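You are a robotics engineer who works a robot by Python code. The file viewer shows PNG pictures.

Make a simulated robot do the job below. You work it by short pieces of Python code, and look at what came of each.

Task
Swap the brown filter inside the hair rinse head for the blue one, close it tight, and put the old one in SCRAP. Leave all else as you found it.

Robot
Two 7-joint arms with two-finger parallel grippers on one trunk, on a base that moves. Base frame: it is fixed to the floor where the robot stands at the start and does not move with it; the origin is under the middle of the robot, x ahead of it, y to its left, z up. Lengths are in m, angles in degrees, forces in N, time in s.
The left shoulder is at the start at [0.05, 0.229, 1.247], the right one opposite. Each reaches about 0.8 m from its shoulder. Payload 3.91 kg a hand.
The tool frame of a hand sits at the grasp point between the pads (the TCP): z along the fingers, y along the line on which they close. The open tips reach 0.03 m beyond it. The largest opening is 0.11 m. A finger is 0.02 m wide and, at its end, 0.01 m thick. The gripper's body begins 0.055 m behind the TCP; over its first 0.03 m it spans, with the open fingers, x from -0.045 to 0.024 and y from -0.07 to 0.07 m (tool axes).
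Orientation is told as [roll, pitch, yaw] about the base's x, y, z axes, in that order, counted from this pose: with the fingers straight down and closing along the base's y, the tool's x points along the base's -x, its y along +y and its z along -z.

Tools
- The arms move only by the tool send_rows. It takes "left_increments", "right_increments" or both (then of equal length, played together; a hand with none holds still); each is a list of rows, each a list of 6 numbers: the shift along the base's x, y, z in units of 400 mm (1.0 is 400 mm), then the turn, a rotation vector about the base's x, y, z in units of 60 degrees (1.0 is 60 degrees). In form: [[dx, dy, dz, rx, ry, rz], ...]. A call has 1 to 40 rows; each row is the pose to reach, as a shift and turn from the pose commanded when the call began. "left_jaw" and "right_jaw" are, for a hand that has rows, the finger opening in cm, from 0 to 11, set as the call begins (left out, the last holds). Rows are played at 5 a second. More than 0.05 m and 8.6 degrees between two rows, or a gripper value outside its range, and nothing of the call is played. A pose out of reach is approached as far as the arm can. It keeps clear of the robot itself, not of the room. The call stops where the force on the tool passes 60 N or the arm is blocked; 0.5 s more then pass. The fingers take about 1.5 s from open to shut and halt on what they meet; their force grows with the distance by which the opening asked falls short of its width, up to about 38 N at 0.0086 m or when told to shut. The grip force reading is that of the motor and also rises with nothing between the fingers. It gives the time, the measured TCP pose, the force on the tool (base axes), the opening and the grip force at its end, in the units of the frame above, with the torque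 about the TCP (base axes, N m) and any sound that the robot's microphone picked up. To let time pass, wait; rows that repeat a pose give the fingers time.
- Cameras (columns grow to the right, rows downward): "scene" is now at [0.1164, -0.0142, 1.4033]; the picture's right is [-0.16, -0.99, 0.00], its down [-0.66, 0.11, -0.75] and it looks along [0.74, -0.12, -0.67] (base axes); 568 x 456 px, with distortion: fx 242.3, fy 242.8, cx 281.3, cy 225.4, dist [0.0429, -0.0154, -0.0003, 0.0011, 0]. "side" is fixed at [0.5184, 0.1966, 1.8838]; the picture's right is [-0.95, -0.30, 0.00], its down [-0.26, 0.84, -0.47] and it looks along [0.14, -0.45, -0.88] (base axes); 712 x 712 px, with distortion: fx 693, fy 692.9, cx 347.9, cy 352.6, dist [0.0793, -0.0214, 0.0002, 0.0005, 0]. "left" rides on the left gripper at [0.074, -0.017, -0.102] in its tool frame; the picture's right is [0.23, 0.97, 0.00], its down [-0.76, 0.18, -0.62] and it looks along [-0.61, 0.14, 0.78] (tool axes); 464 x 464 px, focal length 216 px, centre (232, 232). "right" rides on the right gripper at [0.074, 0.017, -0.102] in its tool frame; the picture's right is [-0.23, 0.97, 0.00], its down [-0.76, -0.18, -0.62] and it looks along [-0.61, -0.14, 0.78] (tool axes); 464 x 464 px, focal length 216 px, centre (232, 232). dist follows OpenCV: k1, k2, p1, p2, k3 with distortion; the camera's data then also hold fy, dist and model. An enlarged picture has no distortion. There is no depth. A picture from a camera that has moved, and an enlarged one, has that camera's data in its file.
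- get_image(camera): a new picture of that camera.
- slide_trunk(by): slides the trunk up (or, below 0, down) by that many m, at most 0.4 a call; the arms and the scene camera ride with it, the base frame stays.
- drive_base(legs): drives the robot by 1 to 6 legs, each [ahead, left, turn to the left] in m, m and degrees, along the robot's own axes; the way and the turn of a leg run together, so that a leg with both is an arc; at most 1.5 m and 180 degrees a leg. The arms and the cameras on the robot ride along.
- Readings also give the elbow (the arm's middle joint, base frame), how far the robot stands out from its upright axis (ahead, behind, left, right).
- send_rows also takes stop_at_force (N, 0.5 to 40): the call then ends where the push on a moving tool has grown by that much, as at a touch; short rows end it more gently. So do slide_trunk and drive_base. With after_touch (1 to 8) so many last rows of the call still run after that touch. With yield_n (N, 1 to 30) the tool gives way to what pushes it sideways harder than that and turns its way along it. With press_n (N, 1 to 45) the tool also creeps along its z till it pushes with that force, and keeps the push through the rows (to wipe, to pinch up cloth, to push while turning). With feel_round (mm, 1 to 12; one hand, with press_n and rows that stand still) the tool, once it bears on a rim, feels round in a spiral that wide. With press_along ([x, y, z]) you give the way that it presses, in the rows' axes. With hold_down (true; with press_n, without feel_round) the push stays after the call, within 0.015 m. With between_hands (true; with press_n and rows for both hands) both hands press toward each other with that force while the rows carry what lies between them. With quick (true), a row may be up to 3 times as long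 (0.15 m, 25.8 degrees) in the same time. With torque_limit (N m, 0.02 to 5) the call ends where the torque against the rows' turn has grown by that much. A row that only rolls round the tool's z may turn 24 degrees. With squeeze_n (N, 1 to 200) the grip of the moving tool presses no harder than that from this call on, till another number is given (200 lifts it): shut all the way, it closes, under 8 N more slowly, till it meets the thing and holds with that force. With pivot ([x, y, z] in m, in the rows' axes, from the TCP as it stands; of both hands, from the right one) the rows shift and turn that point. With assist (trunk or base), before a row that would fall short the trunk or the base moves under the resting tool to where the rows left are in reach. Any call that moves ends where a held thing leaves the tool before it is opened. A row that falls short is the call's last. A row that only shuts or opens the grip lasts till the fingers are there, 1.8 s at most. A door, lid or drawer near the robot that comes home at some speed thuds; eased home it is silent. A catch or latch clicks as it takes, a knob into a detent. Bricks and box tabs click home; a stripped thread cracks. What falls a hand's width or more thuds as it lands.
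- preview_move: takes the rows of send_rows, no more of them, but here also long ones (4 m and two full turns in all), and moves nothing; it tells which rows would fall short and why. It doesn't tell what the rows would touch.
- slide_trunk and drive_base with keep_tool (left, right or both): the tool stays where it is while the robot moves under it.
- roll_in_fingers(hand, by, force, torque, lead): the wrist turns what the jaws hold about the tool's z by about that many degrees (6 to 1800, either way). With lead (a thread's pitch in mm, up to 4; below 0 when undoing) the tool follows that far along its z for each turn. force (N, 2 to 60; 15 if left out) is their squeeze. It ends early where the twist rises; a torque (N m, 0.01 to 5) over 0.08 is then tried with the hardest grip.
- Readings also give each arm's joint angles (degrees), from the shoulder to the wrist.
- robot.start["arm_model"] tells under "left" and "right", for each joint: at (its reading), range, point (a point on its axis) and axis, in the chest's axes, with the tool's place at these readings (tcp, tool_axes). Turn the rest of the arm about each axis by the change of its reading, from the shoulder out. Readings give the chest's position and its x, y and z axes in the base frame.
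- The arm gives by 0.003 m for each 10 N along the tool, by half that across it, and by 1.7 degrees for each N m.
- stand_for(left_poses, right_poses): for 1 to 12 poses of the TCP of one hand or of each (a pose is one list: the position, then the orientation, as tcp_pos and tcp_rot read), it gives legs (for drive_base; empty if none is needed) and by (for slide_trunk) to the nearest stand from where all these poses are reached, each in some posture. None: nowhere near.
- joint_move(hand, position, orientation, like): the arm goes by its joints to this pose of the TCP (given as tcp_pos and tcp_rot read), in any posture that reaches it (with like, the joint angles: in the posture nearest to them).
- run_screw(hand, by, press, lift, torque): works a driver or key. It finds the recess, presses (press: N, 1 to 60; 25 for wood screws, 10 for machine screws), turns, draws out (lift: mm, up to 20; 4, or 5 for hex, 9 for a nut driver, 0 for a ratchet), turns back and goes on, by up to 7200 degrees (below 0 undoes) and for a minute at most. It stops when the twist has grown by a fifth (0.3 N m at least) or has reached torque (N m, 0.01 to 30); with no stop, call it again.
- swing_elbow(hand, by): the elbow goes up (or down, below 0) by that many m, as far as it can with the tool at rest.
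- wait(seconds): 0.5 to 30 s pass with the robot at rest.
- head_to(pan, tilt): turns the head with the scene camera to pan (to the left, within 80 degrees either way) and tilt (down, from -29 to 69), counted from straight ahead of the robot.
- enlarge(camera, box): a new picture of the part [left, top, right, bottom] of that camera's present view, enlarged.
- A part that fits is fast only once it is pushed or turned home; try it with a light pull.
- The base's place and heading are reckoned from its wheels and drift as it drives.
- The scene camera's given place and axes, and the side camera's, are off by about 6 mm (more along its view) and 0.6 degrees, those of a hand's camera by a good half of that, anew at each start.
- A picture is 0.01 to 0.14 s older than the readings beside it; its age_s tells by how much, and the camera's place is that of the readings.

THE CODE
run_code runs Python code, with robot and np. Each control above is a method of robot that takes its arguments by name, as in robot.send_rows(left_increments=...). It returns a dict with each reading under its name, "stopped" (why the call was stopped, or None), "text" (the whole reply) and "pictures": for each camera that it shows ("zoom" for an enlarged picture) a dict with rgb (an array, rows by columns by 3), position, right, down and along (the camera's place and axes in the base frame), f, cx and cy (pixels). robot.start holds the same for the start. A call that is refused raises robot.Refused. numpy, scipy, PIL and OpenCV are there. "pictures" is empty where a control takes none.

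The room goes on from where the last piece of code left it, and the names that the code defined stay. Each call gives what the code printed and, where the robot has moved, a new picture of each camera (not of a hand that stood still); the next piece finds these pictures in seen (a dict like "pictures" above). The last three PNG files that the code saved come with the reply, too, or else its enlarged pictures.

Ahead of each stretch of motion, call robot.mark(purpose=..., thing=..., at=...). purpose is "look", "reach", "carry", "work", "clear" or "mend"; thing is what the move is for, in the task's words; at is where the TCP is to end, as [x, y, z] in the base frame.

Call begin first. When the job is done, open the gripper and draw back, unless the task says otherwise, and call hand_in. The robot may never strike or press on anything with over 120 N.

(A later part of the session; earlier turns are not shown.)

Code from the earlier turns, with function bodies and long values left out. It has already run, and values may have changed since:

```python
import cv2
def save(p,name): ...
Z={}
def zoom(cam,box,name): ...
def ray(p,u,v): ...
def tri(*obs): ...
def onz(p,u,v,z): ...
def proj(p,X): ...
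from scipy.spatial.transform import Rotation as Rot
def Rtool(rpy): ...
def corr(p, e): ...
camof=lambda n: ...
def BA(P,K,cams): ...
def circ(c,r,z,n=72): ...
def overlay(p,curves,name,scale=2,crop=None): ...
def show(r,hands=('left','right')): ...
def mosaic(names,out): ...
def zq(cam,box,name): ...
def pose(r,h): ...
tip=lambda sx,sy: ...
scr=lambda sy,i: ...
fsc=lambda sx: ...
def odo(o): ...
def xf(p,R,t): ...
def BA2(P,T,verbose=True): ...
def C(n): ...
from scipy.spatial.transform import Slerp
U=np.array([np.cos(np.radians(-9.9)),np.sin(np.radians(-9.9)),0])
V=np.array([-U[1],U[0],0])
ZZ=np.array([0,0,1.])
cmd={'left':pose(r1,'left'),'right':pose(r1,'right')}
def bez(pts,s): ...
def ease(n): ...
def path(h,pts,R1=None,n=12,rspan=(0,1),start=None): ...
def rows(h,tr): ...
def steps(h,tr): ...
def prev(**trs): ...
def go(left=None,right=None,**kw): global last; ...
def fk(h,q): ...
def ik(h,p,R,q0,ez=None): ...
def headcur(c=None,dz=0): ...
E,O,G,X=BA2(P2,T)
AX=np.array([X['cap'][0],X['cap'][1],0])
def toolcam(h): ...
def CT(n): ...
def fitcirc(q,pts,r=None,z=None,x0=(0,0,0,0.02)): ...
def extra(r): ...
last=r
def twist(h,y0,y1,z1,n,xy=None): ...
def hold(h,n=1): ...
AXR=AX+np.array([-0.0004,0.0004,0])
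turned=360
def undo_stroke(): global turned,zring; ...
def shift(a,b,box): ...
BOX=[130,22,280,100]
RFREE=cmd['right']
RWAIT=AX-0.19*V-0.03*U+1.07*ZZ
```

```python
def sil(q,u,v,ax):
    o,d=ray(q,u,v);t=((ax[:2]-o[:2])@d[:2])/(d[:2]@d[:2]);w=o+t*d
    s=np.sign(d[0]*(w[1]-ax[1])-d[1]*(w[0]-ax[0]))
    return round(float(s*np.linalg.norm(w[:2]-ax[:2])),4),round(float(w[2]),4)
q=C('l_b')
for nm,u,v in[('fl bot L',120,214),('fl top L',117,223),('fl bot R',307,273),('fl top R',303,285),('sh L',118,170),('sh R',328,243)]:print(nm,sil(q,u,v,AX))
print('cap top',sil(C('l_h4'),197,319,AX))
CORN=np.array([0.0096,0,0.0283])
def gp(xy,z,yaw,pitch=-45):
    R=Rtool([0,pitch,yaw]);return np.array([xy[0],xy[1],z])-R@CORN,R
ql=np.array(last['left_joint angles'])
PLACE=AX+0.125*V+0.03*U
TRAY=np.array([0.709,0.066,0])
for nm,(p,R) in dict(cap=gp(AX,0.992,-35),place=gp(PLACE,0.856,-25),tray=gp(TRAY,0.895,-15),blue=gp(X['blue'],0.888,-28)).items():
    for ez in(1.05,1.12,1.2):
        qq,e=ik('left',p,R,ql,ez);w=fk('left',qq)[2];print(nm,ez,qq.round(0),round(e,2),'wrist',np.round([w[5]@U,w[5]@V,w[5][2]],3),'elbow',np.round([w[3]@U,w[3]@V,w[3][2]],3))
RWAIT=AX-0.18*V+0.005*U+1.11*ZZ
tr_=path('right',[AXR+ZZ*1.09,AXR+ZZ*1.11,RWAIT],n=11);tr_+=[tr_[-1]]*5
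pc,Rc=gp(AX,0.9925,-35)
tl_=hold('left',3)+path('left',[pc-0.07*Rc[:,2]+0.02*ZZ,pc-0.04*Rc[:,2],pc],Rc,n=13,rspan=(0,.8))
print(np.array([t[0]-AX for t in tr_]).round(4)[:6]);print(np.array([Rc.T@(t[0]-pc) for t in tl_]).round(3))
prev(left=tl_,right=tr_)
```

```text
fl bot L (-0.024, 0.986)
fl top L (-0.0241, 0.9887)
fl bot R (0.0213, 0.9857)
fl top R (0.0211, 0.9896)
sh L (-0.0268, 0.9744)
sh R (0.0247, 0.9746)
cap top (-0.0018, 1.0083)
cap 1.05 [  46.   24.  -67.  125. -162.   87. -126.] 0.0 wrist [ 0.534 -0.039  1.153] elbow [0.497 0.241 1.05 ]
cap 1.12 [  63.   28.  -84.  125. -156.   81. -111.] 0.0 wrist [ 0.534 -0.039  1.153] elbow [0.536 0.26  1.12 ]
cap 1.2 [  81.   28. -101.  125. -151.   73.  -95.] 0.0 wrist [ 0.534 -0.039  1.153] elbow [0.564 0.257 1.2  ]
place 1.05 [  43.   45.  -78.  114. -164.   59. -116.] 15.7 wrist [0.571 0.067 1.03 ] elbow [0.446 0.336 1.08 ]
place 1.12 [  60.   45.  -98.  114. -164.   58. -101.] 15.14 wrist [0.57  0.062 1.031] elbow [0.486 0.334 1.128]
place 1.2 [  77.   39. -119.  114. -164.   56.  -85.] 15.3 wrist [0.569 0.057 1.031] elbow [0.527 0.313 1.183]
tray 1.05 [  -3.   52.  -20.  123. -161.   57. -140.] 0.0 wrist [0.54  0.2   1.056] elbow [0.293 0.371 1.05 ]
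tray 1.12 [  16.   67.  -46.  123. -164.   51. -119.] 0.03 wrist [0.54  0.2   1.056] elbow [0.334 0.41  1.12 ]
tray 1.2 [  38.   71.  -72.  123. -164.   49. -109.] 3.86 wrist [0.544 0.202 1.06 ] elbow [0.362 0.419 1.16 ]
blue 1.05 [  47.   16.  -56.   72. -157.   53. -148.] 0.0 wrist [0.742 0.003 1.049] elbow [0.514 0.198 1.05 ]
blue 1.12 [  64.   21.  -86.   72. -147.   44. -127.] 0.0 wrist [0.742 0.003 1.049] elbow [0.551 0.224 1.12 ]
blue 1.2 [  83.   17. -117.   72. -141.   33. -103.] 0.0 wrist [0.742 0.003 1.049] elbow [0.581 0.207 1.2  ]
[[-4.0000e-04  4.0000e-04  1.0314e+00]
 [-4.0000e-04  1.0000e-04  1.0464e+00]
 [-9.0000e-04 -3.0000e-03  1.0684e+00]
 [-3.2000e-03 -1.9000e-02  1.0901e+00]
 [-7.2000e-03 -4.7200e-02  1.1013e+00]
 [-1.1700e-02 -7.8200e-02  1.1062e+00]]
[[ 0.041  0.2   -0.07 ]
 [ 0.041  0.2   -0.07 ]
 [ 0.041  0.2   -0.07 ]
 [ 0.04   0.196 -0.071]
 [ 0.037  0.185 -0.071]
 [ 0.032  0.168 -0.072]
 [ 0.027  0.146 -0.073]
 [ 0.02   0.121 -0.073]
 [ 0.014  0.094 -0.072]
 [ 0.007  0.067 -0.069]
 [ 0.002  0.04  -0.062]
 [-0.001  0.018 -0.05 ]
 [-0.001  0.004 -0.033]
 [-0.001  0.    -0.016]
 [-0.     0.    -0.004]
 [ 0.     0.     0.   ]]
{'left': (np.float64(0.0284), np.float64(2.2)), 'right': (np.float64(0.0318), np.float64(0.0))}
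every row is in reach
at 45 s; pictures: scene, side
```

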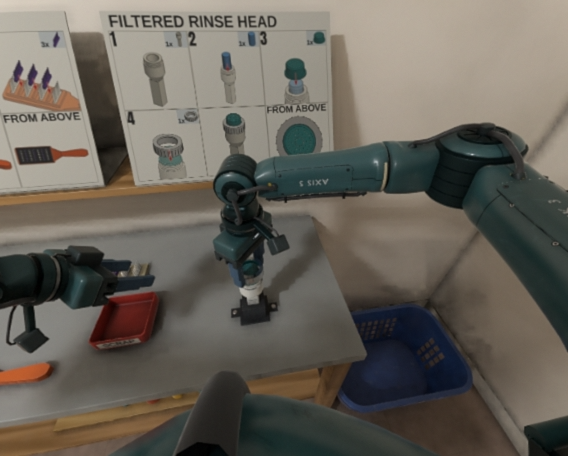

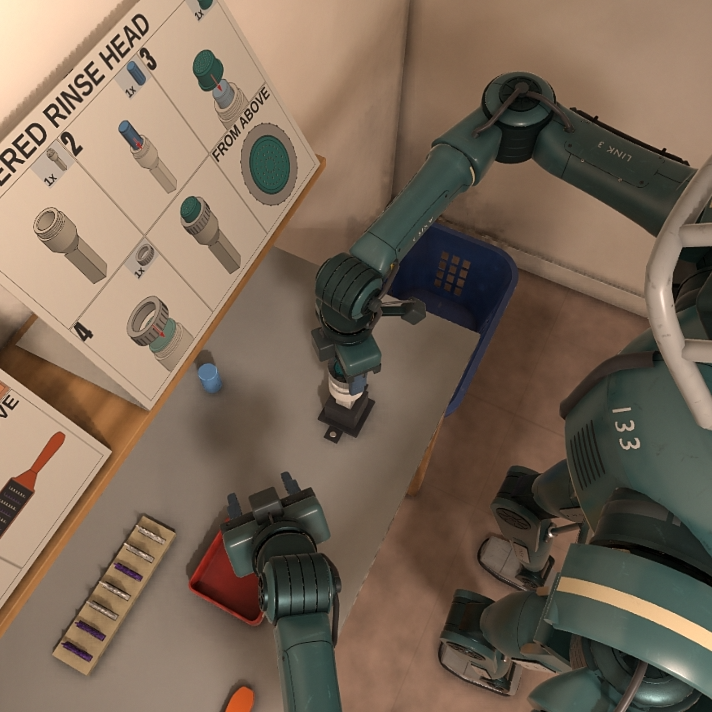

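```python
for nm,(xy,z) in dict(cap=(AX,0.992),place=(AX+0.115*V+0.07*U,0.856),tray=(TRAY,0.895),blue=(X['blue'],0.888)).items():
  for yaw in(-35,-45,-55,-65):
    p,R=gp(xy,z,yaw);cam=p+R@np.array([0.085,-0.02,-0.113])
    for ez in(1.1,1.2):
        qq,e=ik('left',p,R,ql,ez);w=fk('left',qq)[2];print(nm,yaw,ez,qq.round(0),round(e,1),'wrist',np.round([w[5]@U,w[5]@V,w[5][2]],3),'cam',np.round([cam@U,cam@V,cam[2]],3))
print('tray',[np.round([w@U,w@V],3) for w in [onz(C('side_tray'),u,v,0.885) for u,v in [(275,105),(590,265),(415,610),(85,440)]]])
zq('scene',[80,280,170,352],'scene_tray');save(Z['scene_tray'],'a.png')
```

```text
cap -35 1.1 [  58.   28.  -79.  125. -157.   83. -115.] 0.0 wrist [ 0.534 -0.039  1.153] cam [ 0.52  -0.054  1.039]
cap -35 1.2 [  81.   28. -101.  125. -151.   73.  -95.] 0.0 wrist [ 0.534 -0.039  1.153] cam [ 0.52  -0.054  1.039]
cap -45 1.1 [  56.   32.  -76.  125. -152.   74. -126.] 0.0 wrist [ 0.547 -0.016  1.153] cam [ 0.531 -0.03   1.039]
cap -45 1.2 [  81.   32. -101.  125. -149.   63. -107.] 0.0 wrist [ 0.547 -0.016  1.153] cam [ 0.531 -0.03   1.039]
cap -55 1.1 [  55.   35.  -72.  124. -144.   66. -140.] 0.0 wrist [0.563 0.003 1.153] cam [ 0.545 -0.007  1.039]
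cap -55 1.2 [  80.   37.  -99.  124. -143.   53. -120.] 0.0 wrist [0.563 0.003 1.153] cam [ 0.545 -0.007  1.039]
cap -65 1.1 [  54.   37.  -69.  121. -133.   60. -156.] 0.0 wrist [0.583 0.02  1.153] cam [0.563 0.013 1.039]
cap -65 1.2 [  80.   39.  -98.  121. -133.   45. -137.] 0.0 wrist [0.583 0.02  1.153] cam [0.563 0.013 1.039]
place -35 1.1 [  51.   44.  -86.  106. -163.   46. -119.] 0.0 wrist [0.604 0.076 1.017] cam [0.59  0.061 0.903]
place -35 1.2 [  70.   42. -109.  106. -164.   42. -102.] 4.0 wrist [0.608 0.076 1.021] cam [0.59  0.061 0.903]
place -45 1.1 [  49.   46.  -82.  104. -152.   38. -137.] 0.0 wrist [0.617 0.099 1.017] cam [0.601 0.085 0.903]
place -45 1.2 [  76.   43. -116.  104. -164.   30. -106.] 1.0 wrist [0.618 0.098 1.018] cam [0.601 0.085 0.903]
place -55 1.1 [  48.   47.  -79.  101. -135.   32. -162.] 0.0 wrist [0.633 0.118 1.017] cam [0.615 0.108 0.903]
place -55 1.2 [  81.   43. -123.  101. -162.   18. -111.] 0.0 wrist [0.633 0.118 1.017] cam [0.615 0.108 0.903]
place -65 1.1 [  67.   47. -103.   97. -118.   19. -172.] 2.8 wrist [0.65  0.133 1.017] cam [0.633 0.128 0.903]
place -65 1.2 [  81.   43. -122.   97. -125.    9. -155.] 0.0 wrist [0.653 0.135 1.017] cam [0.633 0.128 0.903]
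tray -35 1.1 [  -1.   63.  -22.  117. -135.   40. -165.] 0.0 wrist [0.553 0.249 1.056] cam [0.54  0.234 0.942]
tray -35 1.2 [  59.   77.  -95.  117. -153.   25. -129.] 0.0 wrist [0.553 0.249 1.056] cam [0.54  0.234 0.942]
tray -45 1.1 [  22.   75.  -52.  114. -122.   26. -172.] 2.9 wrist [0.565 0.268 1.056] cam [0.55  0.259 0.942]
tray -45 1.2 [  56.   78.  -90.  113. -124.   18. -164.] 0.0 wrist [0.566 0.272 1.056] cam [0.55  0.259 0.942]
tray -55 1.1 [ 101.   71. -142.  110. -113.    4. -172.] 8.3 wrist [0.576 0.283 1.054] cam [0.565 0.281 0.942]
tray -55 1.2 [ 104.   70. -147.  110. -112.    2. -172.] 6.9 wrist [0.577 0.284 1.054] cam [0.565 0.281 0.942]
tray -65 1.1 [ 101.   67. -147.  103. -164.  -12. -126.] 18.1 wrist [0.591 0.307 1.037] cam [0.583 0.301 0.942]
tray -65 1.2 [ 103.   68. -147.  109. -118.    0. -172.] 27.4 wrist [0.578 0.283 1.048] cam [0.583 0.301 0.942]
blue -35 1.1 [  59.   22.  -77.   72. -142.   42. -144.] 0.0 wrist [0.749 0.019 1.049] cam [0.735 0.004 0.935]
blue -35 1.2 [  83.   19. -117.   72. -136.   27. -114.] 0.0 wrist [0.749 0.019 1.049] cam [0.735 0.004 0.935]
blue -45 1.1 [  59.   23.  -74.   69. -128.   38. -166.] 0.0 wrist [0.762 0.042 1.049] cam [0.746 0.029 0.935]
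blue -45 1.2 [  83.   21. -117.   69. -119.   18. -139.] 0.0 wrist [0.762 0.042 1.049] cam [0.746 0.029 0.935]
blue -55 1.1 [  75.   24. -103.   67. -103.   22. -172.] 7.6 wrist [0.77  0.056 1.048] cam [0.76  0.051 0.935]
blue -55 1.2 [  83.   21. -119.   66.  -91.   13. -172.] 5.9 wrist [0.772 0.057 1.049] cam [0.76  0.051 0.935]
blue -65 1.1 [  84.   21. -122.   69.  -95.   10. -172.] 28.2 wrist [0.764 0.06  1.045] cam [0.778 0.071 0.935]
blue -65 1.2 [  87.   20. -128.   69.  -91.    7. -172.] 28.0 wrist [0.764 0.06  1.045] cam [0.778 0.071 0.935]
tray [array([0.738, 0.134]), array([0.63 , 0.132]), array([0.628, 0.238]), array([0.736, 0.242])]
at 45 s; pictures: a.png
```

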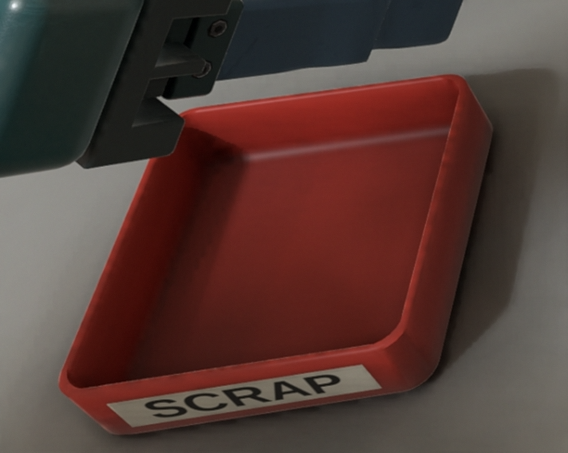

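```python
YH=-43
AXL=AX+np.array([-0.0005,0.0002,0])
pc,Rc=gp(AXL,0.9925,YH)
tl_=hold('left',3)+path('left',[pc-0.07*Rc[:,2]+0.02*ZZ,pc-0.045*Rc[:,2],pc],Rc,n=13,rspan=(0,.8))
t=robot.preview_move(left_increments=rows('left',tl_),right_increments=rows('right',tr_))['text'];print(t)
if 'every row' in t:
    robot.mark(purpose='reach',thing='teal spray cap of the rinse head (right hand holds the ring aside)',at=list(map(float,pc)))
    r8=go(left=tl_,right=tr_)
    zq('left',[170,120,300,250],'l_h8');zq('right',[290,170,400,280],'r_h8');zq('side',[290,320,410,440],'side_h8')
    mosaic(['l_h8','r_h8'],'m1.png')
```

```text
every row is in reach
t 48.9 stopped None
left [0.6303, -0.2058, 1.0181] [0.3, -45.0, -43.5] F [0.4, 0.3, -0.1] M [0.0, -0.01, -0.02] gap 0.0599 g 0.0 q [74.2, 32.5, -93.6, 125.6, -149.4, 68.3, -110.6] el [0.5854, 0.1844, 1.1691]
right [0.6146, -0.3944, 1.1082] [0.3, -0.3, 40.0] F [-0.4, -0.2, 0.1] M [0.03, -0.02, 0.01] gap 0.0551 g 18.4 q [99.4, 45.8, -92.1, 106.5, -82.2, 92.2, -169.3] el [0.4103, -0.6196, 1.2799]
["left joints allow a turn about the tool's z of: [130.0, -320.0]", "right joints allow a turn about the tool's z of: [340.0, 0.0]"]
at 49 s; pictures: scene, right, left, side, m1.png
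```

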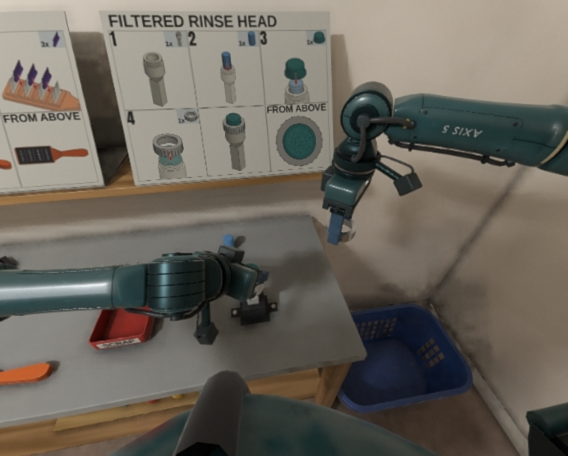

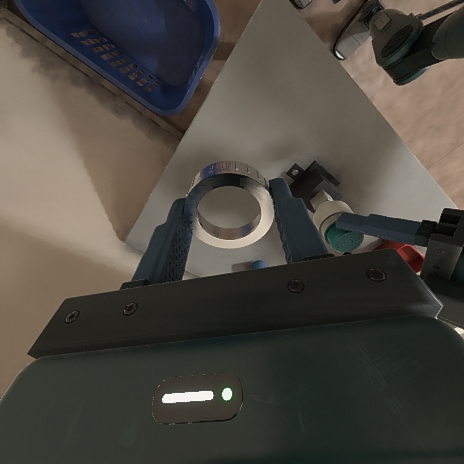

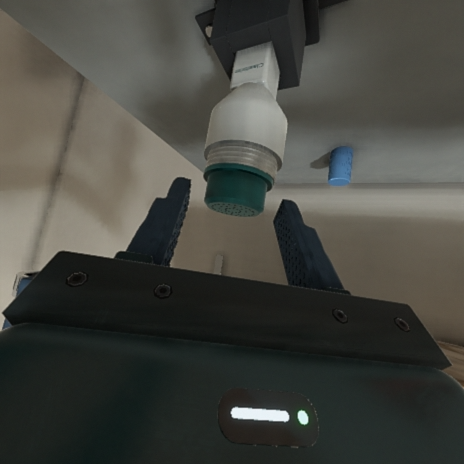

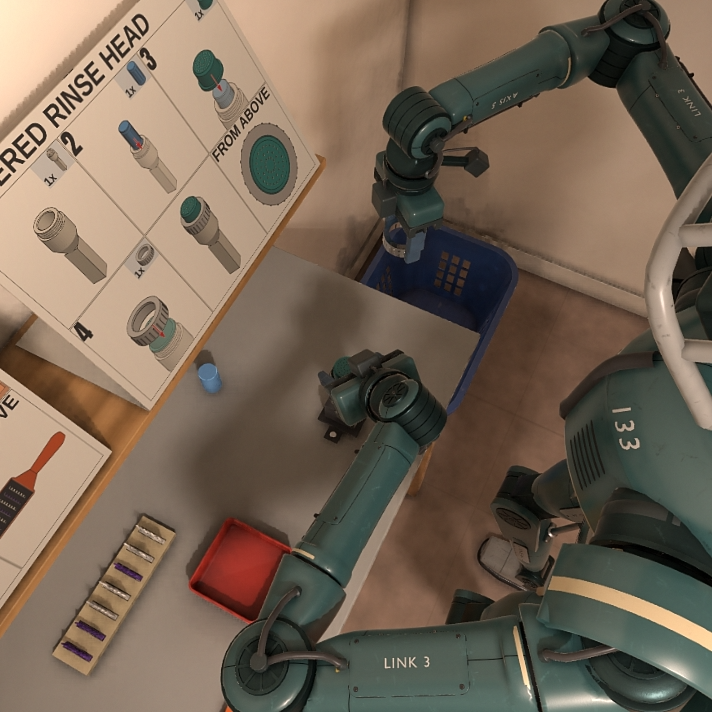

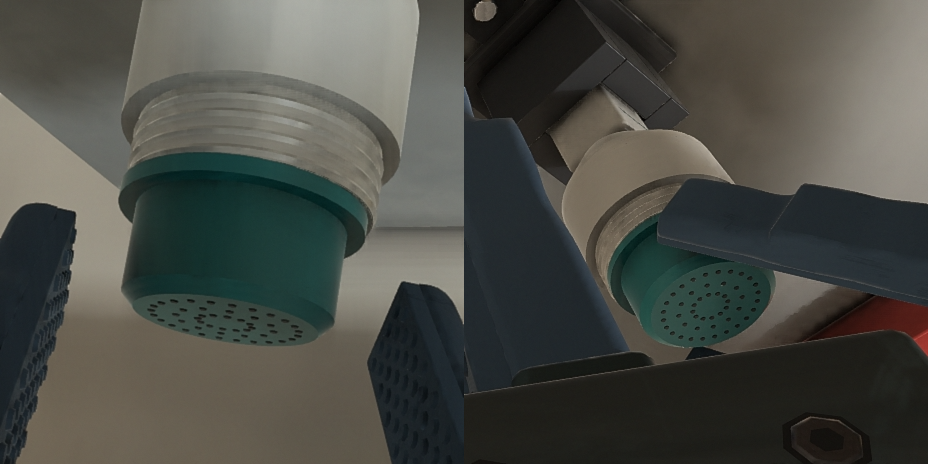

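```python
def CL(n,ps=None):
    p,R=cmd['left'] if ps is None else ps;return xf(CT(n),R,p)
Fw=np.array([np.cos(np.radians(YH)),np.sin(np.radians(YH)),0]);Lf=np.array([-Fw[1],Fw[0],0])
q=CL('l_h8')
print(proj(CT('l_h8'),np.array([[sx*G[0],sy*0.03,G[1]] for sy in(-1,1) for sx in(1,-1)])).round(1))
for nm,u,v in[('fl top L',118,204),('fl top R',366,238),('cap L',122,289),('cap R',334,320),('top',226,319.5),('sh L',121,123),('sh R',400,162)]:print(nm,sil(q,u,v,AXL))
overlay(q,[circ(AXL,0.0175,1.0076),circ(AXL,0.0195,1.0051),circ(AXL,0.0227,0.9891),circ(AXL,0.0227,0.986),circ(AXL,0.0257,0.9745)],'o1.png')
print('tri cap',tri((q,226,319.5),(C('r_h8'),711-464,305)),'corner',tri((q,76,212),(C('r_h8'),686-464,187)),tri((q,76,283),(C('r_h8'),658-464,242)),pc+Rc@np.array([G[0],-.03,G[1]]),pc+Rc@np.array([-G[0],-.03,G[1]]))
```

```text
[[ 78.1 211.7]
 [ 66.6 304. ]
 [400.5 280.3]
 [365.5 362.7]]
fl top L (-0.0235, 0.9899)
fl top R (0.0214, 0.9883)
cap L (-0.02, 1.0047)
cap R (0.0179, 1.0037)
top (-0.001, 1.0063)
sh L (-0.0256, 0.9754)
sh R (0.0254, 0.9739)
tri cap (array([ 0.6403, -0.2157,  1.0063]), [0.0004, 0.0004]) corner (array([ 0.6188, -0.2385,  0.991 ]), [0.0018, 0.0018]) (array([ 0.6303, -0.2442,  1.0025]), [0.001, 0.001]) [ 0.61916291 -0.23621608  0.99250635] [ 0.62913287 -0.24551321  1.00613855]
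at 49 s; pictures: o1.png
```

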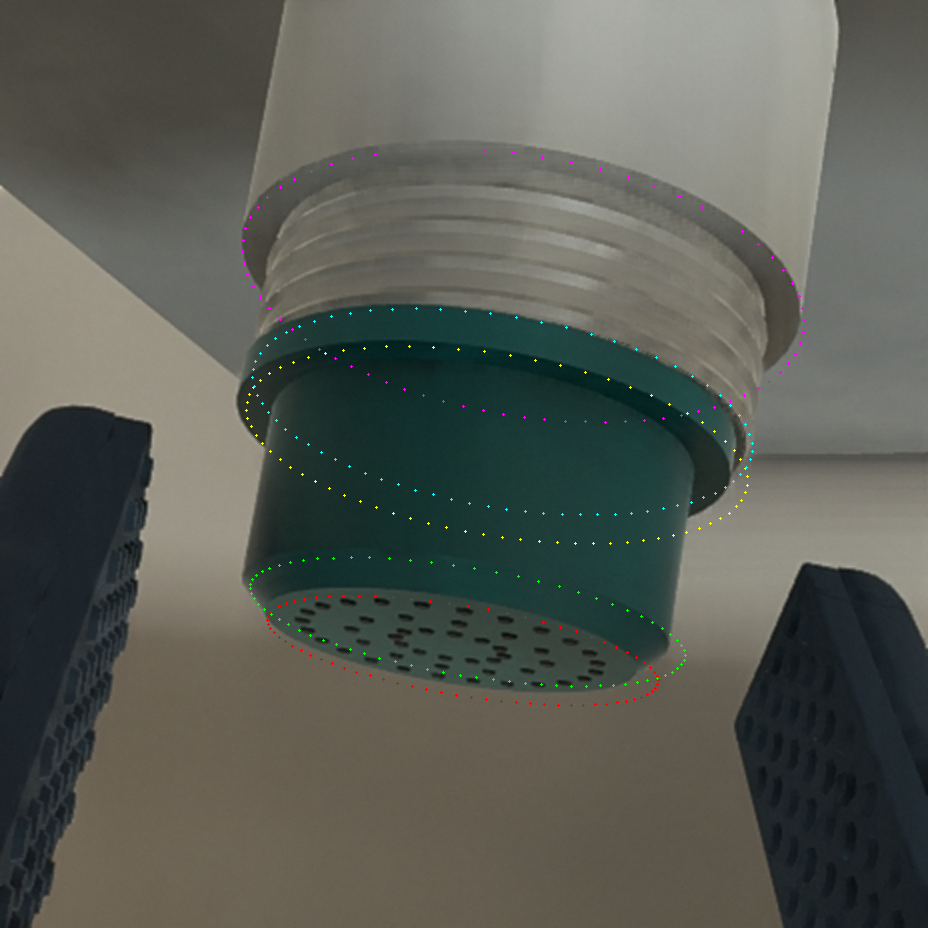

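```python
go(left=hold('left'),left_jaw=0,squeeze_n=15)
CAPPOSE=cmd['left']
zq('left',[170,120,300,250],'l_h9');zq('right',[290,170,400,280],'r_h9');mosaic(['l_h9','r_h9'],'m1.png')
PLACE=AX+0.115*V+0.05*U
pp,Rp=gp(PLACE,0.8565+0.010,-45)
pc=cmd['left'][0]
up=[(pc+ZZ*d,Rc) for d in(0.003,0.010,0.020,0.032)]
def tail(start,pts,R1,n,v0=0.5):
    # continues a move that is already under way, easing out at the end
    p0,R0=start;ss=np.linspace(0,1,400);Q=bez([p0]+list(pts),ss);L=np.r_[0,np.cumsum(np.linalg.norm(np.diff(Q,axis=0),axis=1))]
    t=np.arange(1,n+1)/n;e=t*t*(3-2*t)+v0*(t**3-2*t*t+t)
    return list(zip(bez([p0]+list(pts),np.interp(e*L[-1],L,ss)),Slerp([0,1],Rot.from_matrix([R0,R1]))(np.clip(e/0.85,0,1)).as_matrix()))
tl_=up+tail(up[-1],[pc+ZZ*0.07,np.array([pp[0],pp[1],1.09]),np.array([pp[0],pp[1],1.0]),pp],Rp,12)
print(np.array([[(t[0]-pc)@U,(t[0]-pc)@V,(t[0]-pc)[2]] for t in tl_]).round(3))
print(steps('left',tl_),robot.preview_move(left_increments=rows('left',tl_+[(pp-ZZ*0.014,Rp)]))['text'])
```

```text
t 50.5 stopped None
left [0.6302, -0.2053, 1.0178] [-0.1, -45.1, -42.9] F [-0.3, 0.1, -1.1] M [0.0, 0.04, 0.01] gap 0.0381 g 14.7 q [74.0, 32.7, -93.5, 125.7, -149.7, 68.3, -110.2] el [0.5857, 0.1844, 1.168]
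["left joints allow a turn about the tool's z of: [130.0, -320.0]"]
[[ 0.     0.     0.003]
 [ 0.     0.     0.01 ]
 [ 0.     0.     0.02 ]
 [ 0.     0.     0.032]
 [ 0.003  0.006  0.045]
 [ 0.01   0.024  0.052]
 [ 0.021  0.047  0.052]
 [ 0.031  0.071  0.04 ]
 [ 0.04   0.091  0.019]
 [ 0.046  0.104 -0.009]
 [ 0.049  0.111 -0.038]
 [ 0.05   0.114 -0.066]
 [ 0.051  0.115 -0.09 ]
 [ 0.051  0.115 -0.109]
 [ 0.051  0.115 -0.122]
 [ 0.051  0.115 -0.126]]
(np.float64(0.0311), np.float64(0.3)) every row is in reach
at 51 s; pictures: scene, left, side, m1.png
```

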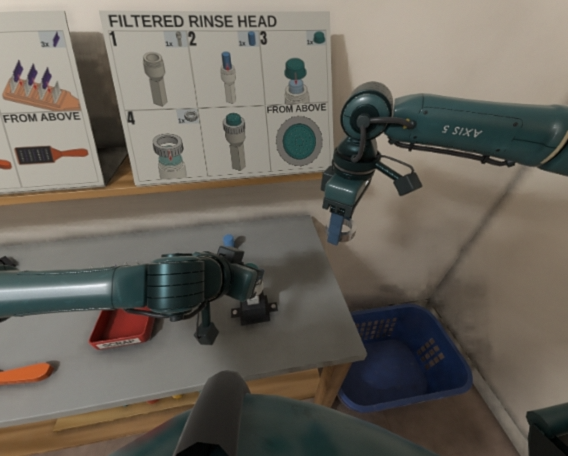

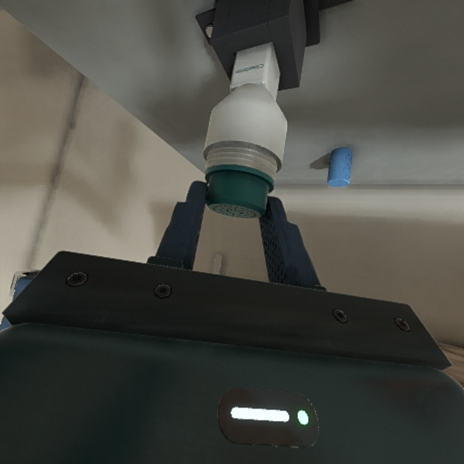

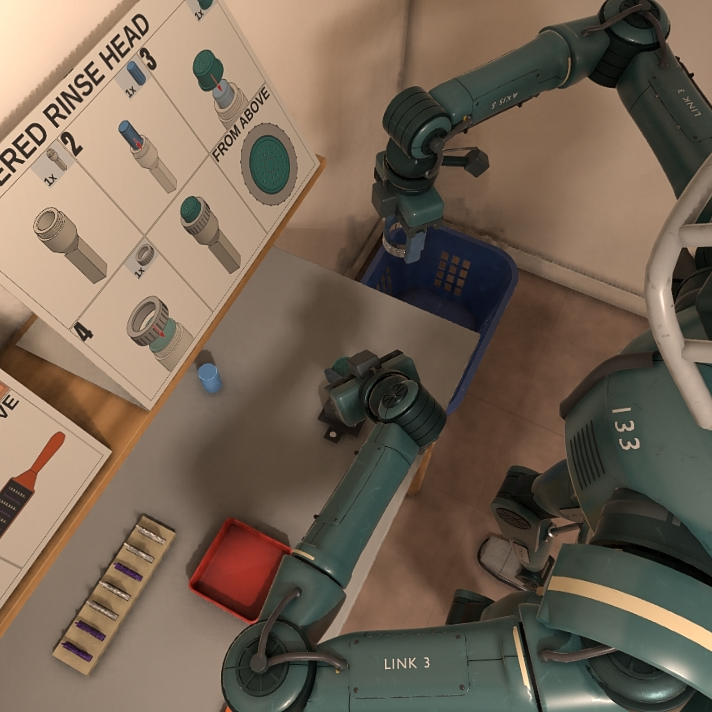

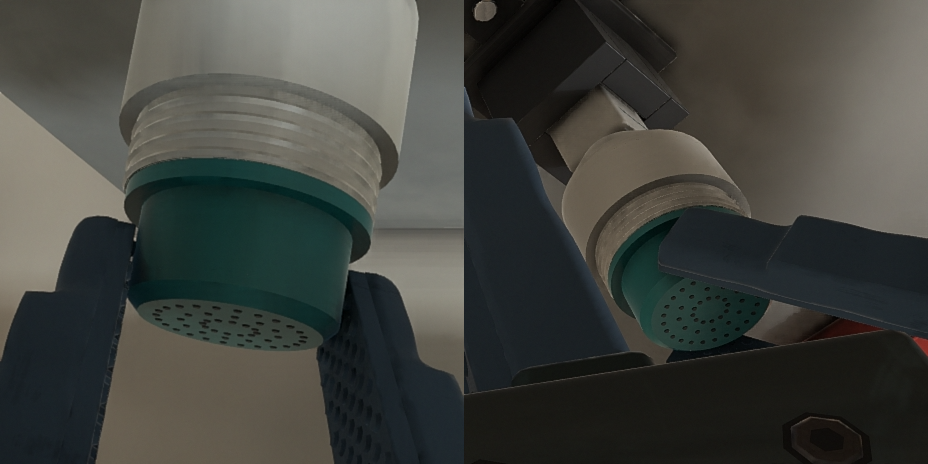

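```python
robot.mark(purpose='carry',thing='teal spray cap (to the table)',at=list(map(float,pp-ZZ*0.010)))
go(left=tl_)
zq('left',[170,120,300,250],'l_h10');zq('right',[290,170,400,280],'r_h10');zq('scene',[205,235,300,311],'scene_h10')
mosaic(['l_h10','r_h10','scene_h10'],'m1.png')
s=shift('l_h9','l_h10',[140,280,320,355]);print(s)
if abs(s[0])<8 and abs(s[1])<8:
    r=go(left=[(pp-ZZ*d,Rp) for d in(0.003,0.006,0.008,0.0095,0.011,0.0125,0.014,0.0155)],stop_at_force=2.5)
    zq('left',[170,120,300,250],'l_h11');save(Z['l_h11'],'a.png')
```

```text
t 54.2 stopped None
left [0.7011, -0.1001, 0.892] [-0.2, -45.1, -44.9] F [-0.1, -0.1, -0.8] M [-0.01, 0.0, 0.0] gap 0.0381 g 14.3 q [59.7, 48.8, -95.7, 109.4, -158.0, 36.7, -124.1] el [0.5258, 0.2636, 1.1317]
["left joints allow a turn about the tool's z of: [60.0, -290.0]"]
(0, 0, 0.951)
t 55.8 stopped stopped in row 6 (left hand): the force on the tool changed by as much as was asked; the commanded pose now lies on the row's line, as far along as the tool got
left [0.6993, -0.0984, 0.8846] [-0.2, -45.1, -44.9] F [-0.3, -1.0, 0.1] M [-0.01, 0.01, 0.0] gap 0.0381 g 14.2 q [58.5, 48.4, -95.6, 108.4, -159.2, 36.1, -123.7] el [0.5269, 0.2654, 1.1324]
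["left joints allow a turn about the tool's z of: [60.0, -290.0]", "stopped in row 6 (left hand): the force on the tool changed by as much as was asked; the commanded pose now lies on the row's line, as far along as the tool got"]
at 56 s; pictures: scene, left, side, m1.png, a.png
```

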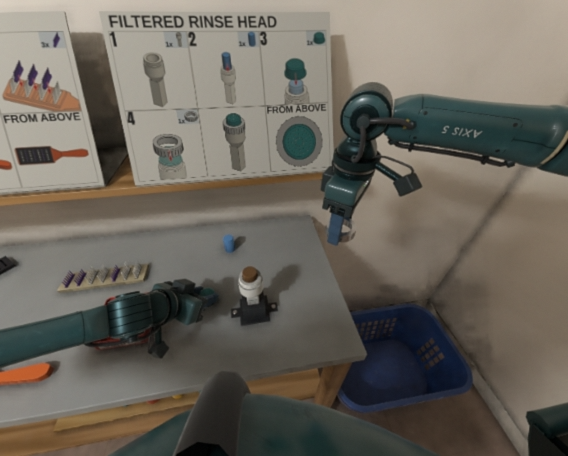

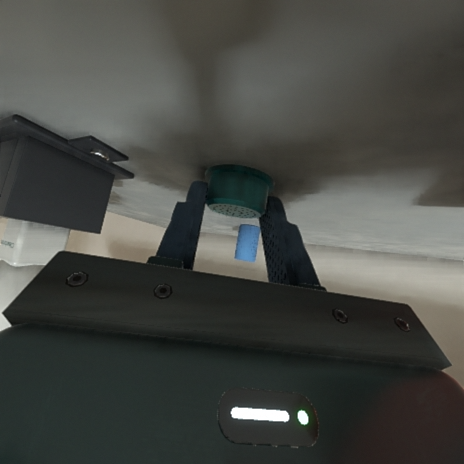

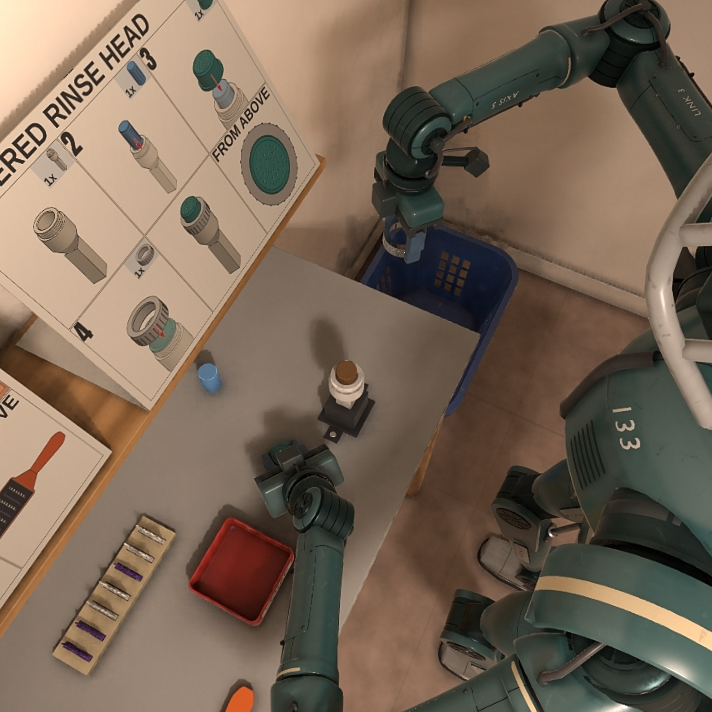

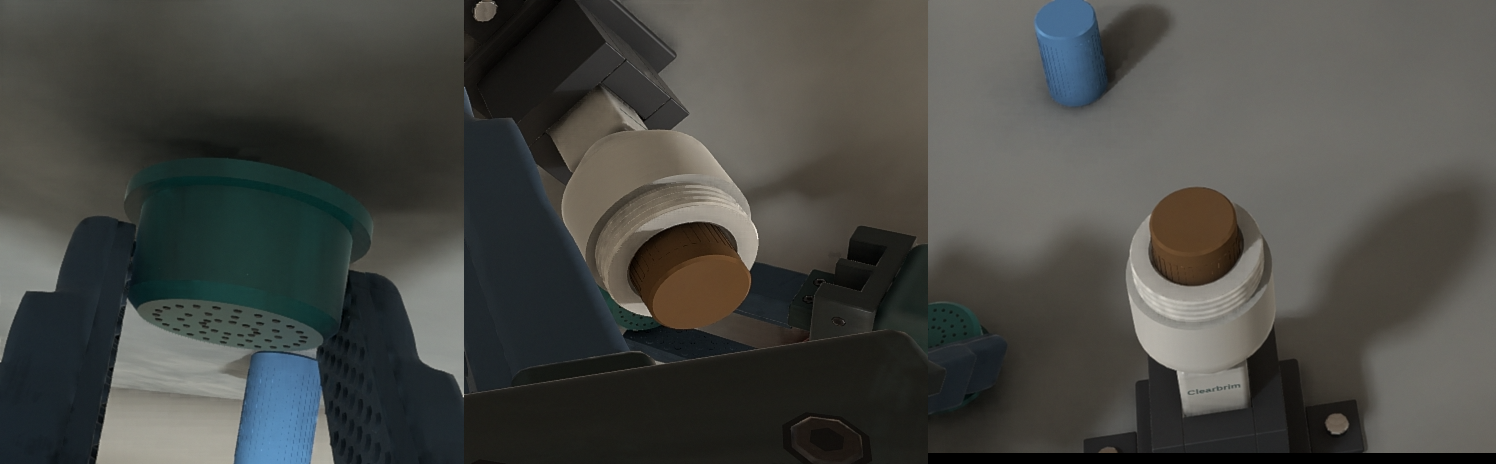

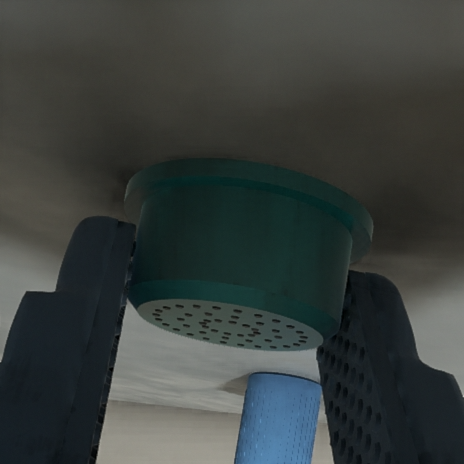

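```python
cmd['left']=(np.array([pp[0],pp[1],0.8851]),Rp);CAPPLACE=cmd['left']
zq('side',[290,335,410,455],'side_h11');zq('scene',[212,250,292,314],'scene_h11');zq('left',[210,203,288,281],'l_b11')
cur=[circ(AX,0.015,1.0025),circ(AX,0.0162,0.986),circ(AX,0.0222,0.986),circ(AX,0.0257,0.9745)]
overlay(C('side_h11'),cur,'o1.png',scale=3,crop=[200,120,480,400]);overlay(C('scene_h11'),cur,'o2.png',scale=3,crop=[150,90,400,340])
b=X['blue'];overlay(CL('l_b11'),[circ(b,0.015,0.8525),circ(b,0.015,0.9005)],'o3.png')
```

```text
at 56 s; pictures: o1.png, o2.png, o3.png
```

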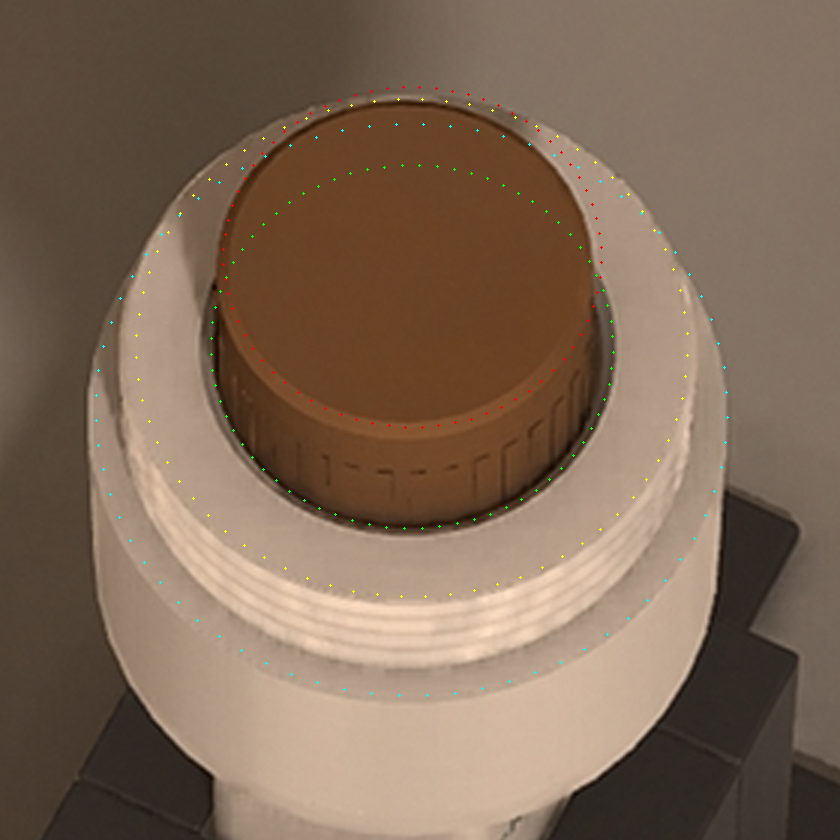

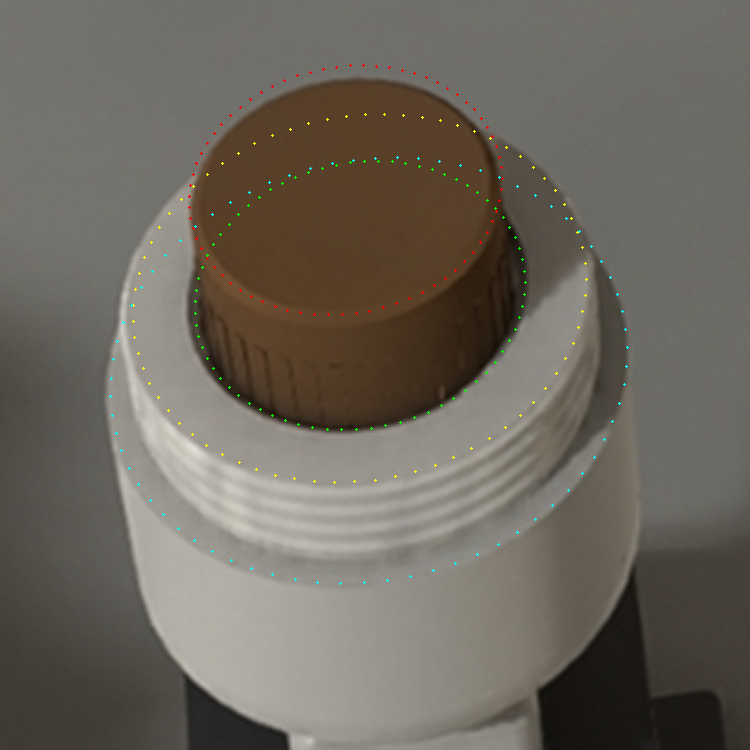

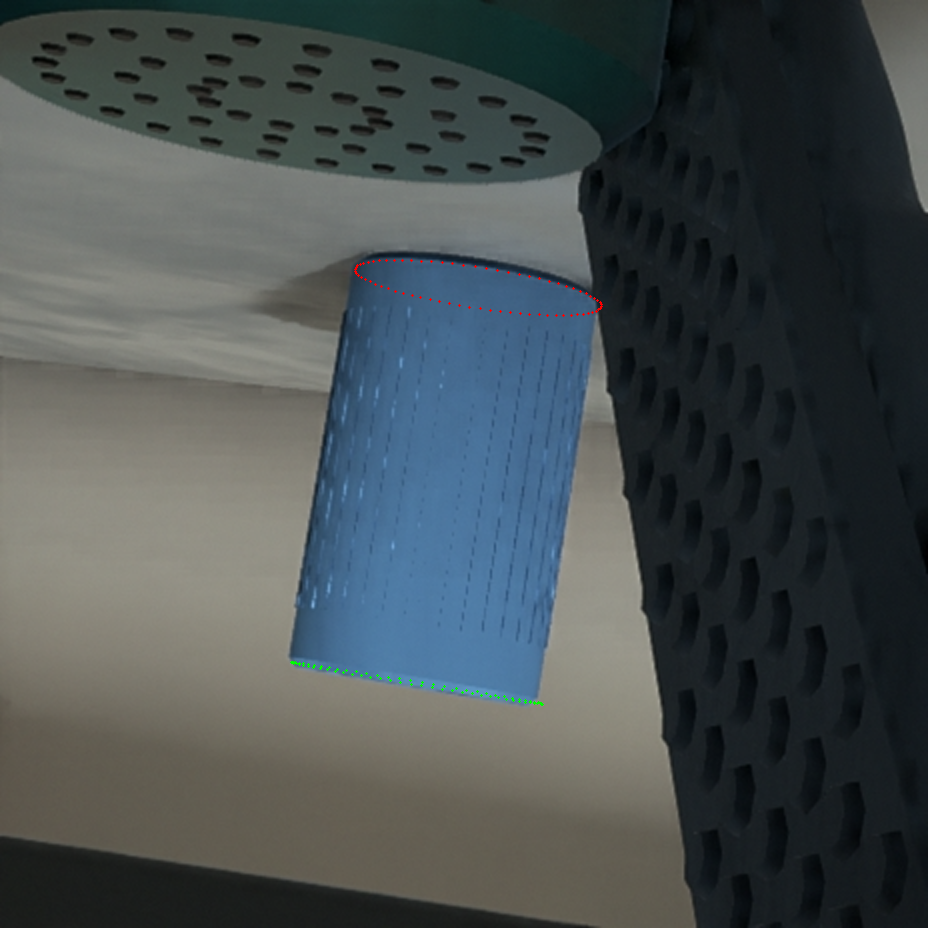

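```python
pf,Rf=gp(AXL,0.9893,YH)
p0=cmd['left'][0]
tl_=path('left',[p0+ZZ*0.10-0.01*Fw,np.array([p0[0],p0[1],1.10])-0.04*Fw,pf-0.09*Rf[:,2]+0.01*ZZ,pf-0.04*Rf[:,2],pf],Rf,n=14,rspan=(.1,.8))
print(np.array([[(t[0]-pf)@Fw,(t[0]-pf)@Lf,(t[0]-pf)[2]] for t in tl_]).round(3))
t=robot.preview_move(left_increments=rows('left',tl_))['text'];print(t)
if 'every row' in t:
    robot.mark(purpose='clear',thing='teal spray cap',at=list(map(float,p0)))
    go(left=hold('left'),left_jaw=5.4)
    zq('left',[170,120,300,250],'l_capdown')
    robot.mark(purpose='reach',thing='brown filter',at=list(map(float,pf)))
    go(left=tl_)
    zq('left',[170,120,300,250],'l_h12');zq('right',[290,170,400,280],'r_h12')
    mosaic(['l_capdown','r_h12'],'m1.png')
    bodycur=lambda c:[circ(c,0.0148,1.001),circ(c,0.0165,0.986),circ(c,0.0227,0.986),circ(c,0.0257,0.9745)]
    overlay(CL('l_h12'),bodycur(AXL),'o1.png')
```

```text
[[-0.021  0.124 -0.127]
 [-0.022  0.124 -0.114]
 [-0.025  0.124 -0.095]
 [-0.029  0.122 -0.071]
 [-0.033  0.119 -0.043]
 [-0.039  0.111 -0.013]
 [-0.045  0.096  0.016]
 [-0.048  0.074  0.039]
 [-0.047  0.044  0.048]
 [-0.038  0.018  0.042]
 [-0.024  0.005  0.026]
 [-0.012  0.001  0.012]
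 [-0.003  0.     0.003]
 [ 0.     0.     0.   ]]
every row is in reach
t 56.4 stopped None
left [0.7004, -0.0992, 0.8842] [-0.2, -45.1, -44.9] F [0.0, 0.2, 0.2] M [-0.01, 0.03, -0.02] gap 0.0544 g 0.1 q [58.5, 48.6, -95.6, 108.4, -159.1, 35.9, -123.8] el [0.5227, 0.264, 1.1279]
["left joints allow a turn about the tool's z of: [60.0, -290.0]"]
t 59.5 stopped None
left [0.6315, -0.2042, 1.0151] [0.0, -45.2, -43.0] F [-0.5, -0.1, 0.1] M [-0.03, -0.03, 0.02] gap 0.0544 g 0.0 q [72.4, 32.7, -92.6, 125.4, -150.6, 68.5, -111.1] el [0.5838, 0.1846, 1.1635]
["left joints allow a turn about the tool's z of: [130.0, -320.0]"]
at 59 s; pictures: scene, left, side, m1.png, o1.png
```

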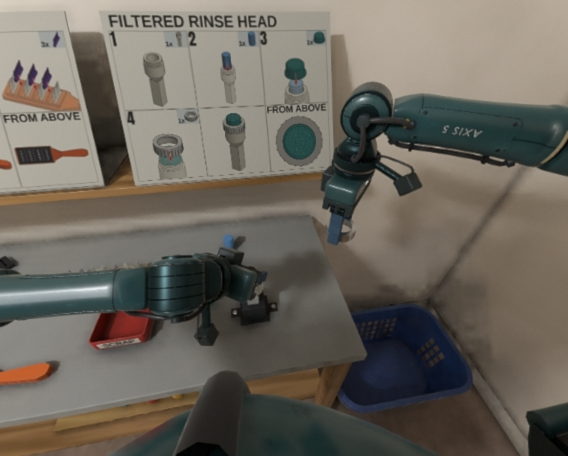

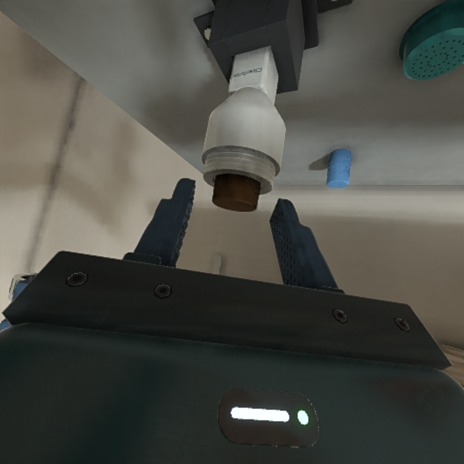

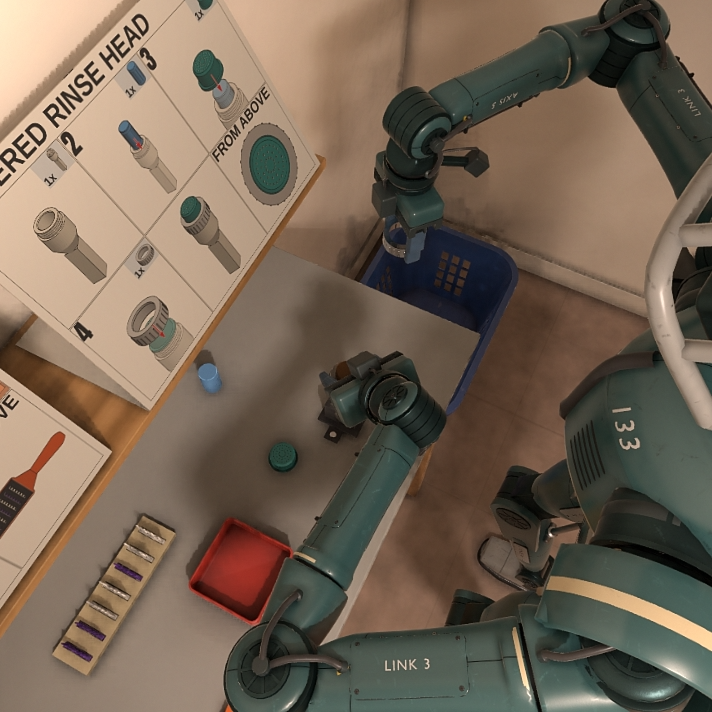

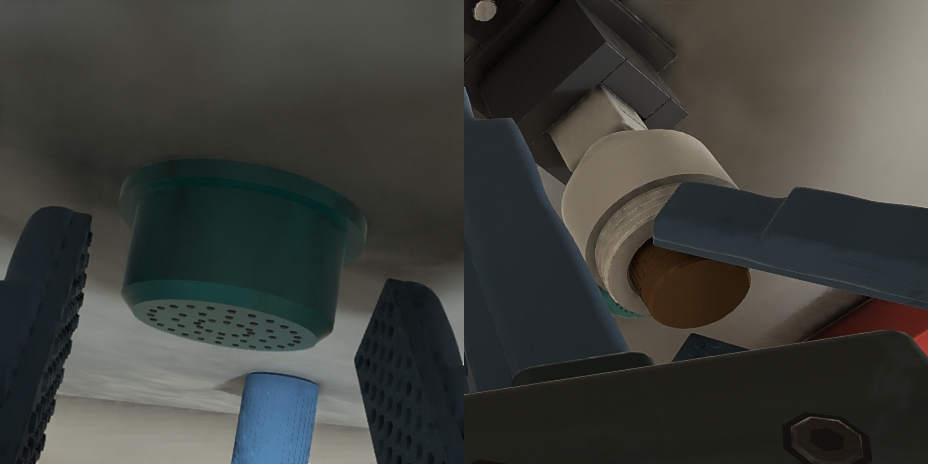

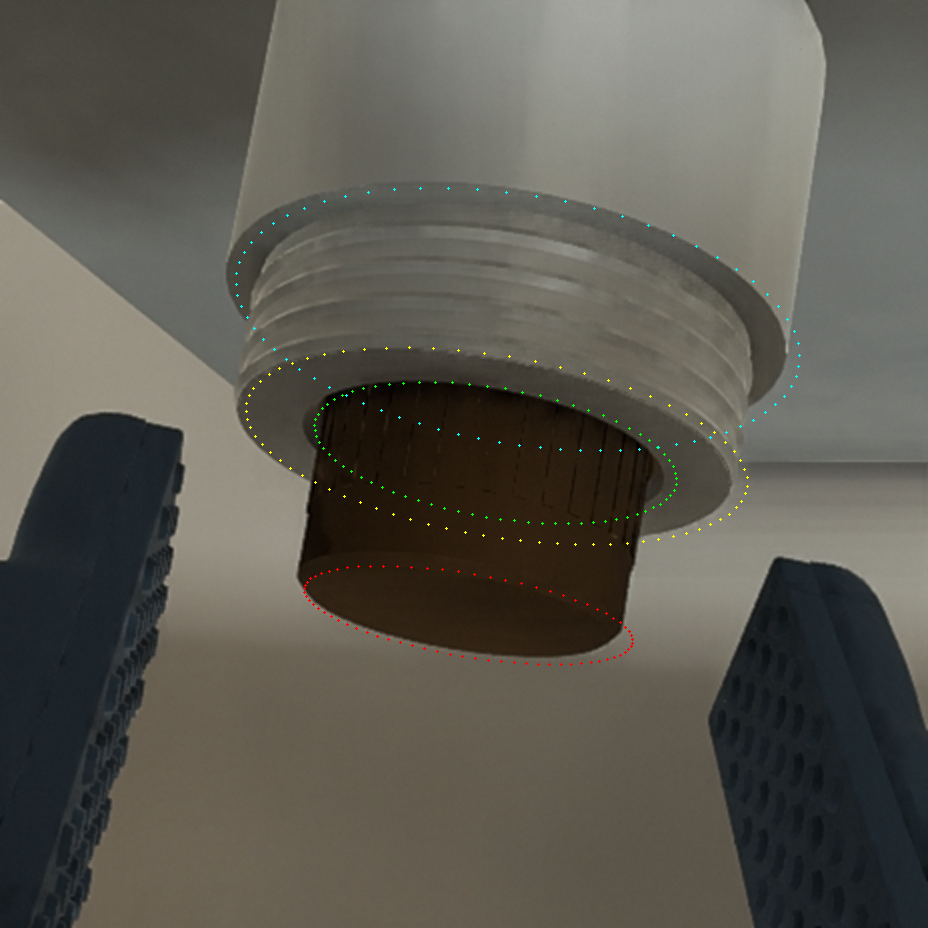

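```python
go(left=[(pf-0.0011*Lf-0.0003*ZZ,Rf)],left_jaw=0,squeeze_n=18)
if last['left_gripper_force']<8: go(left=hold('left'),left_jaw=0)
FILTPOSE=cmd['left'];r13=last
zq('left',[170,120,300,250],'l_h13');zq('right',[290,170,400,280],'r_h13');zq('side',[290,335,410,455],'side_h13');mosaic(['l_h13','r_h13','side_h13'],'m1.png')
print(tri((C('side_tray'),283,113),(C('scene_tray'),458,77)),tri((C('side_tray'),410,603),(C('scene_tray'),64,388)))
TRAY=0.69*U+0.186*V
pt,Rt=gp(TRAY,0.8525+0.003+0.0375+0.008,-33)
p0=cmd['left'][0]
up=[(p0+ZZ*d,Rf) for d in(0.002,0.007,0.015,0.026,0.039,0.052)]
tl_=up+tail(up[-1],[p0+ZZ*0.085,np.array([pt[0],pt[1],1.11]),np.array([pt[0],pt[1],1.02]),pt],Rt,13)
print(np.array([[(t[0]-p0)@U,(t[0]-p0)@V,(t[0]-p0)[2]] for t in tl_]).round(3))
print(steps('left',tl_),robot.preview_move(left_increments=rows('left',tl_+[(pt-ZZ*0.014,Rt)]))['text'])
```

```text
t 60.6 stopped None
left [0.6299, -0.2039, 1.0155] [0.1, -45.2, -43.0] F [-0.2, 0.0, 0.3] M [-0.01, 0.04, 0.01] gap 0.0382 g 0.1 q [72.3, 32.6, -92.7, 125.5, -150.8, 68.8, -110.9] el [0.5851, 0.1823, 1.1617]
["left joints allow a turn about the tool's z of: [130.0, -320.0]"]
t 61.5 stopped None
left [0.6299, -0.2039, 1.0155] [0.0, -45.2, -43.0] F [0.6, -0.6, -0.5] M [0.04, 0.0, 0.01] gap 0.0288 g 18.1 q [72.3, 32.5, -92.7, 125.5, -150.7, 68.8, -110.9] el [0.5851, 0.1823, 1.1617]
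["left joints allow a turn about the tool's z of: [130.0, -320.0]"]
(array([0.7465, 0.007 , 0.8887]), [0.0002, 0.0002]) (array([0.6623, 0.1249, 0.8875]), [0.0012, 0.0012])
[[ 0.     0.     0.002]
 [ 0.     0.     0.007]
 [ 0.     0.     0.015]
 [ 0.     0.     0.026]
 [ 0.     0.     0.039]
 [ 0.     0.     0.052]
 [ 0.001  0.014  0.063]
 [ 0.003  0.041  0.069]
 [ 0.006  0.073  0.072]
 [ 0.009  0.111  0.071]
 [ 0.012  0.151  0.067]
 [ 0.015  0.191  0.057]
 [ 0.018  0.228  0.041]
 [ 0.02   0.259  0.017]
 [ 0.022  0.277 -0.014]
 [ 0.022  0.284 -0.043]
 [ 0.023  0.286 -0.067]
 [ 0.023  0.286 -0.083]
 [ 0.023  0.286 -0.088]]
(np.float64(0.0415), np.float64(1.3)) every row is in reach
at 62 s; pictures: scene, left, side, m1.png
```

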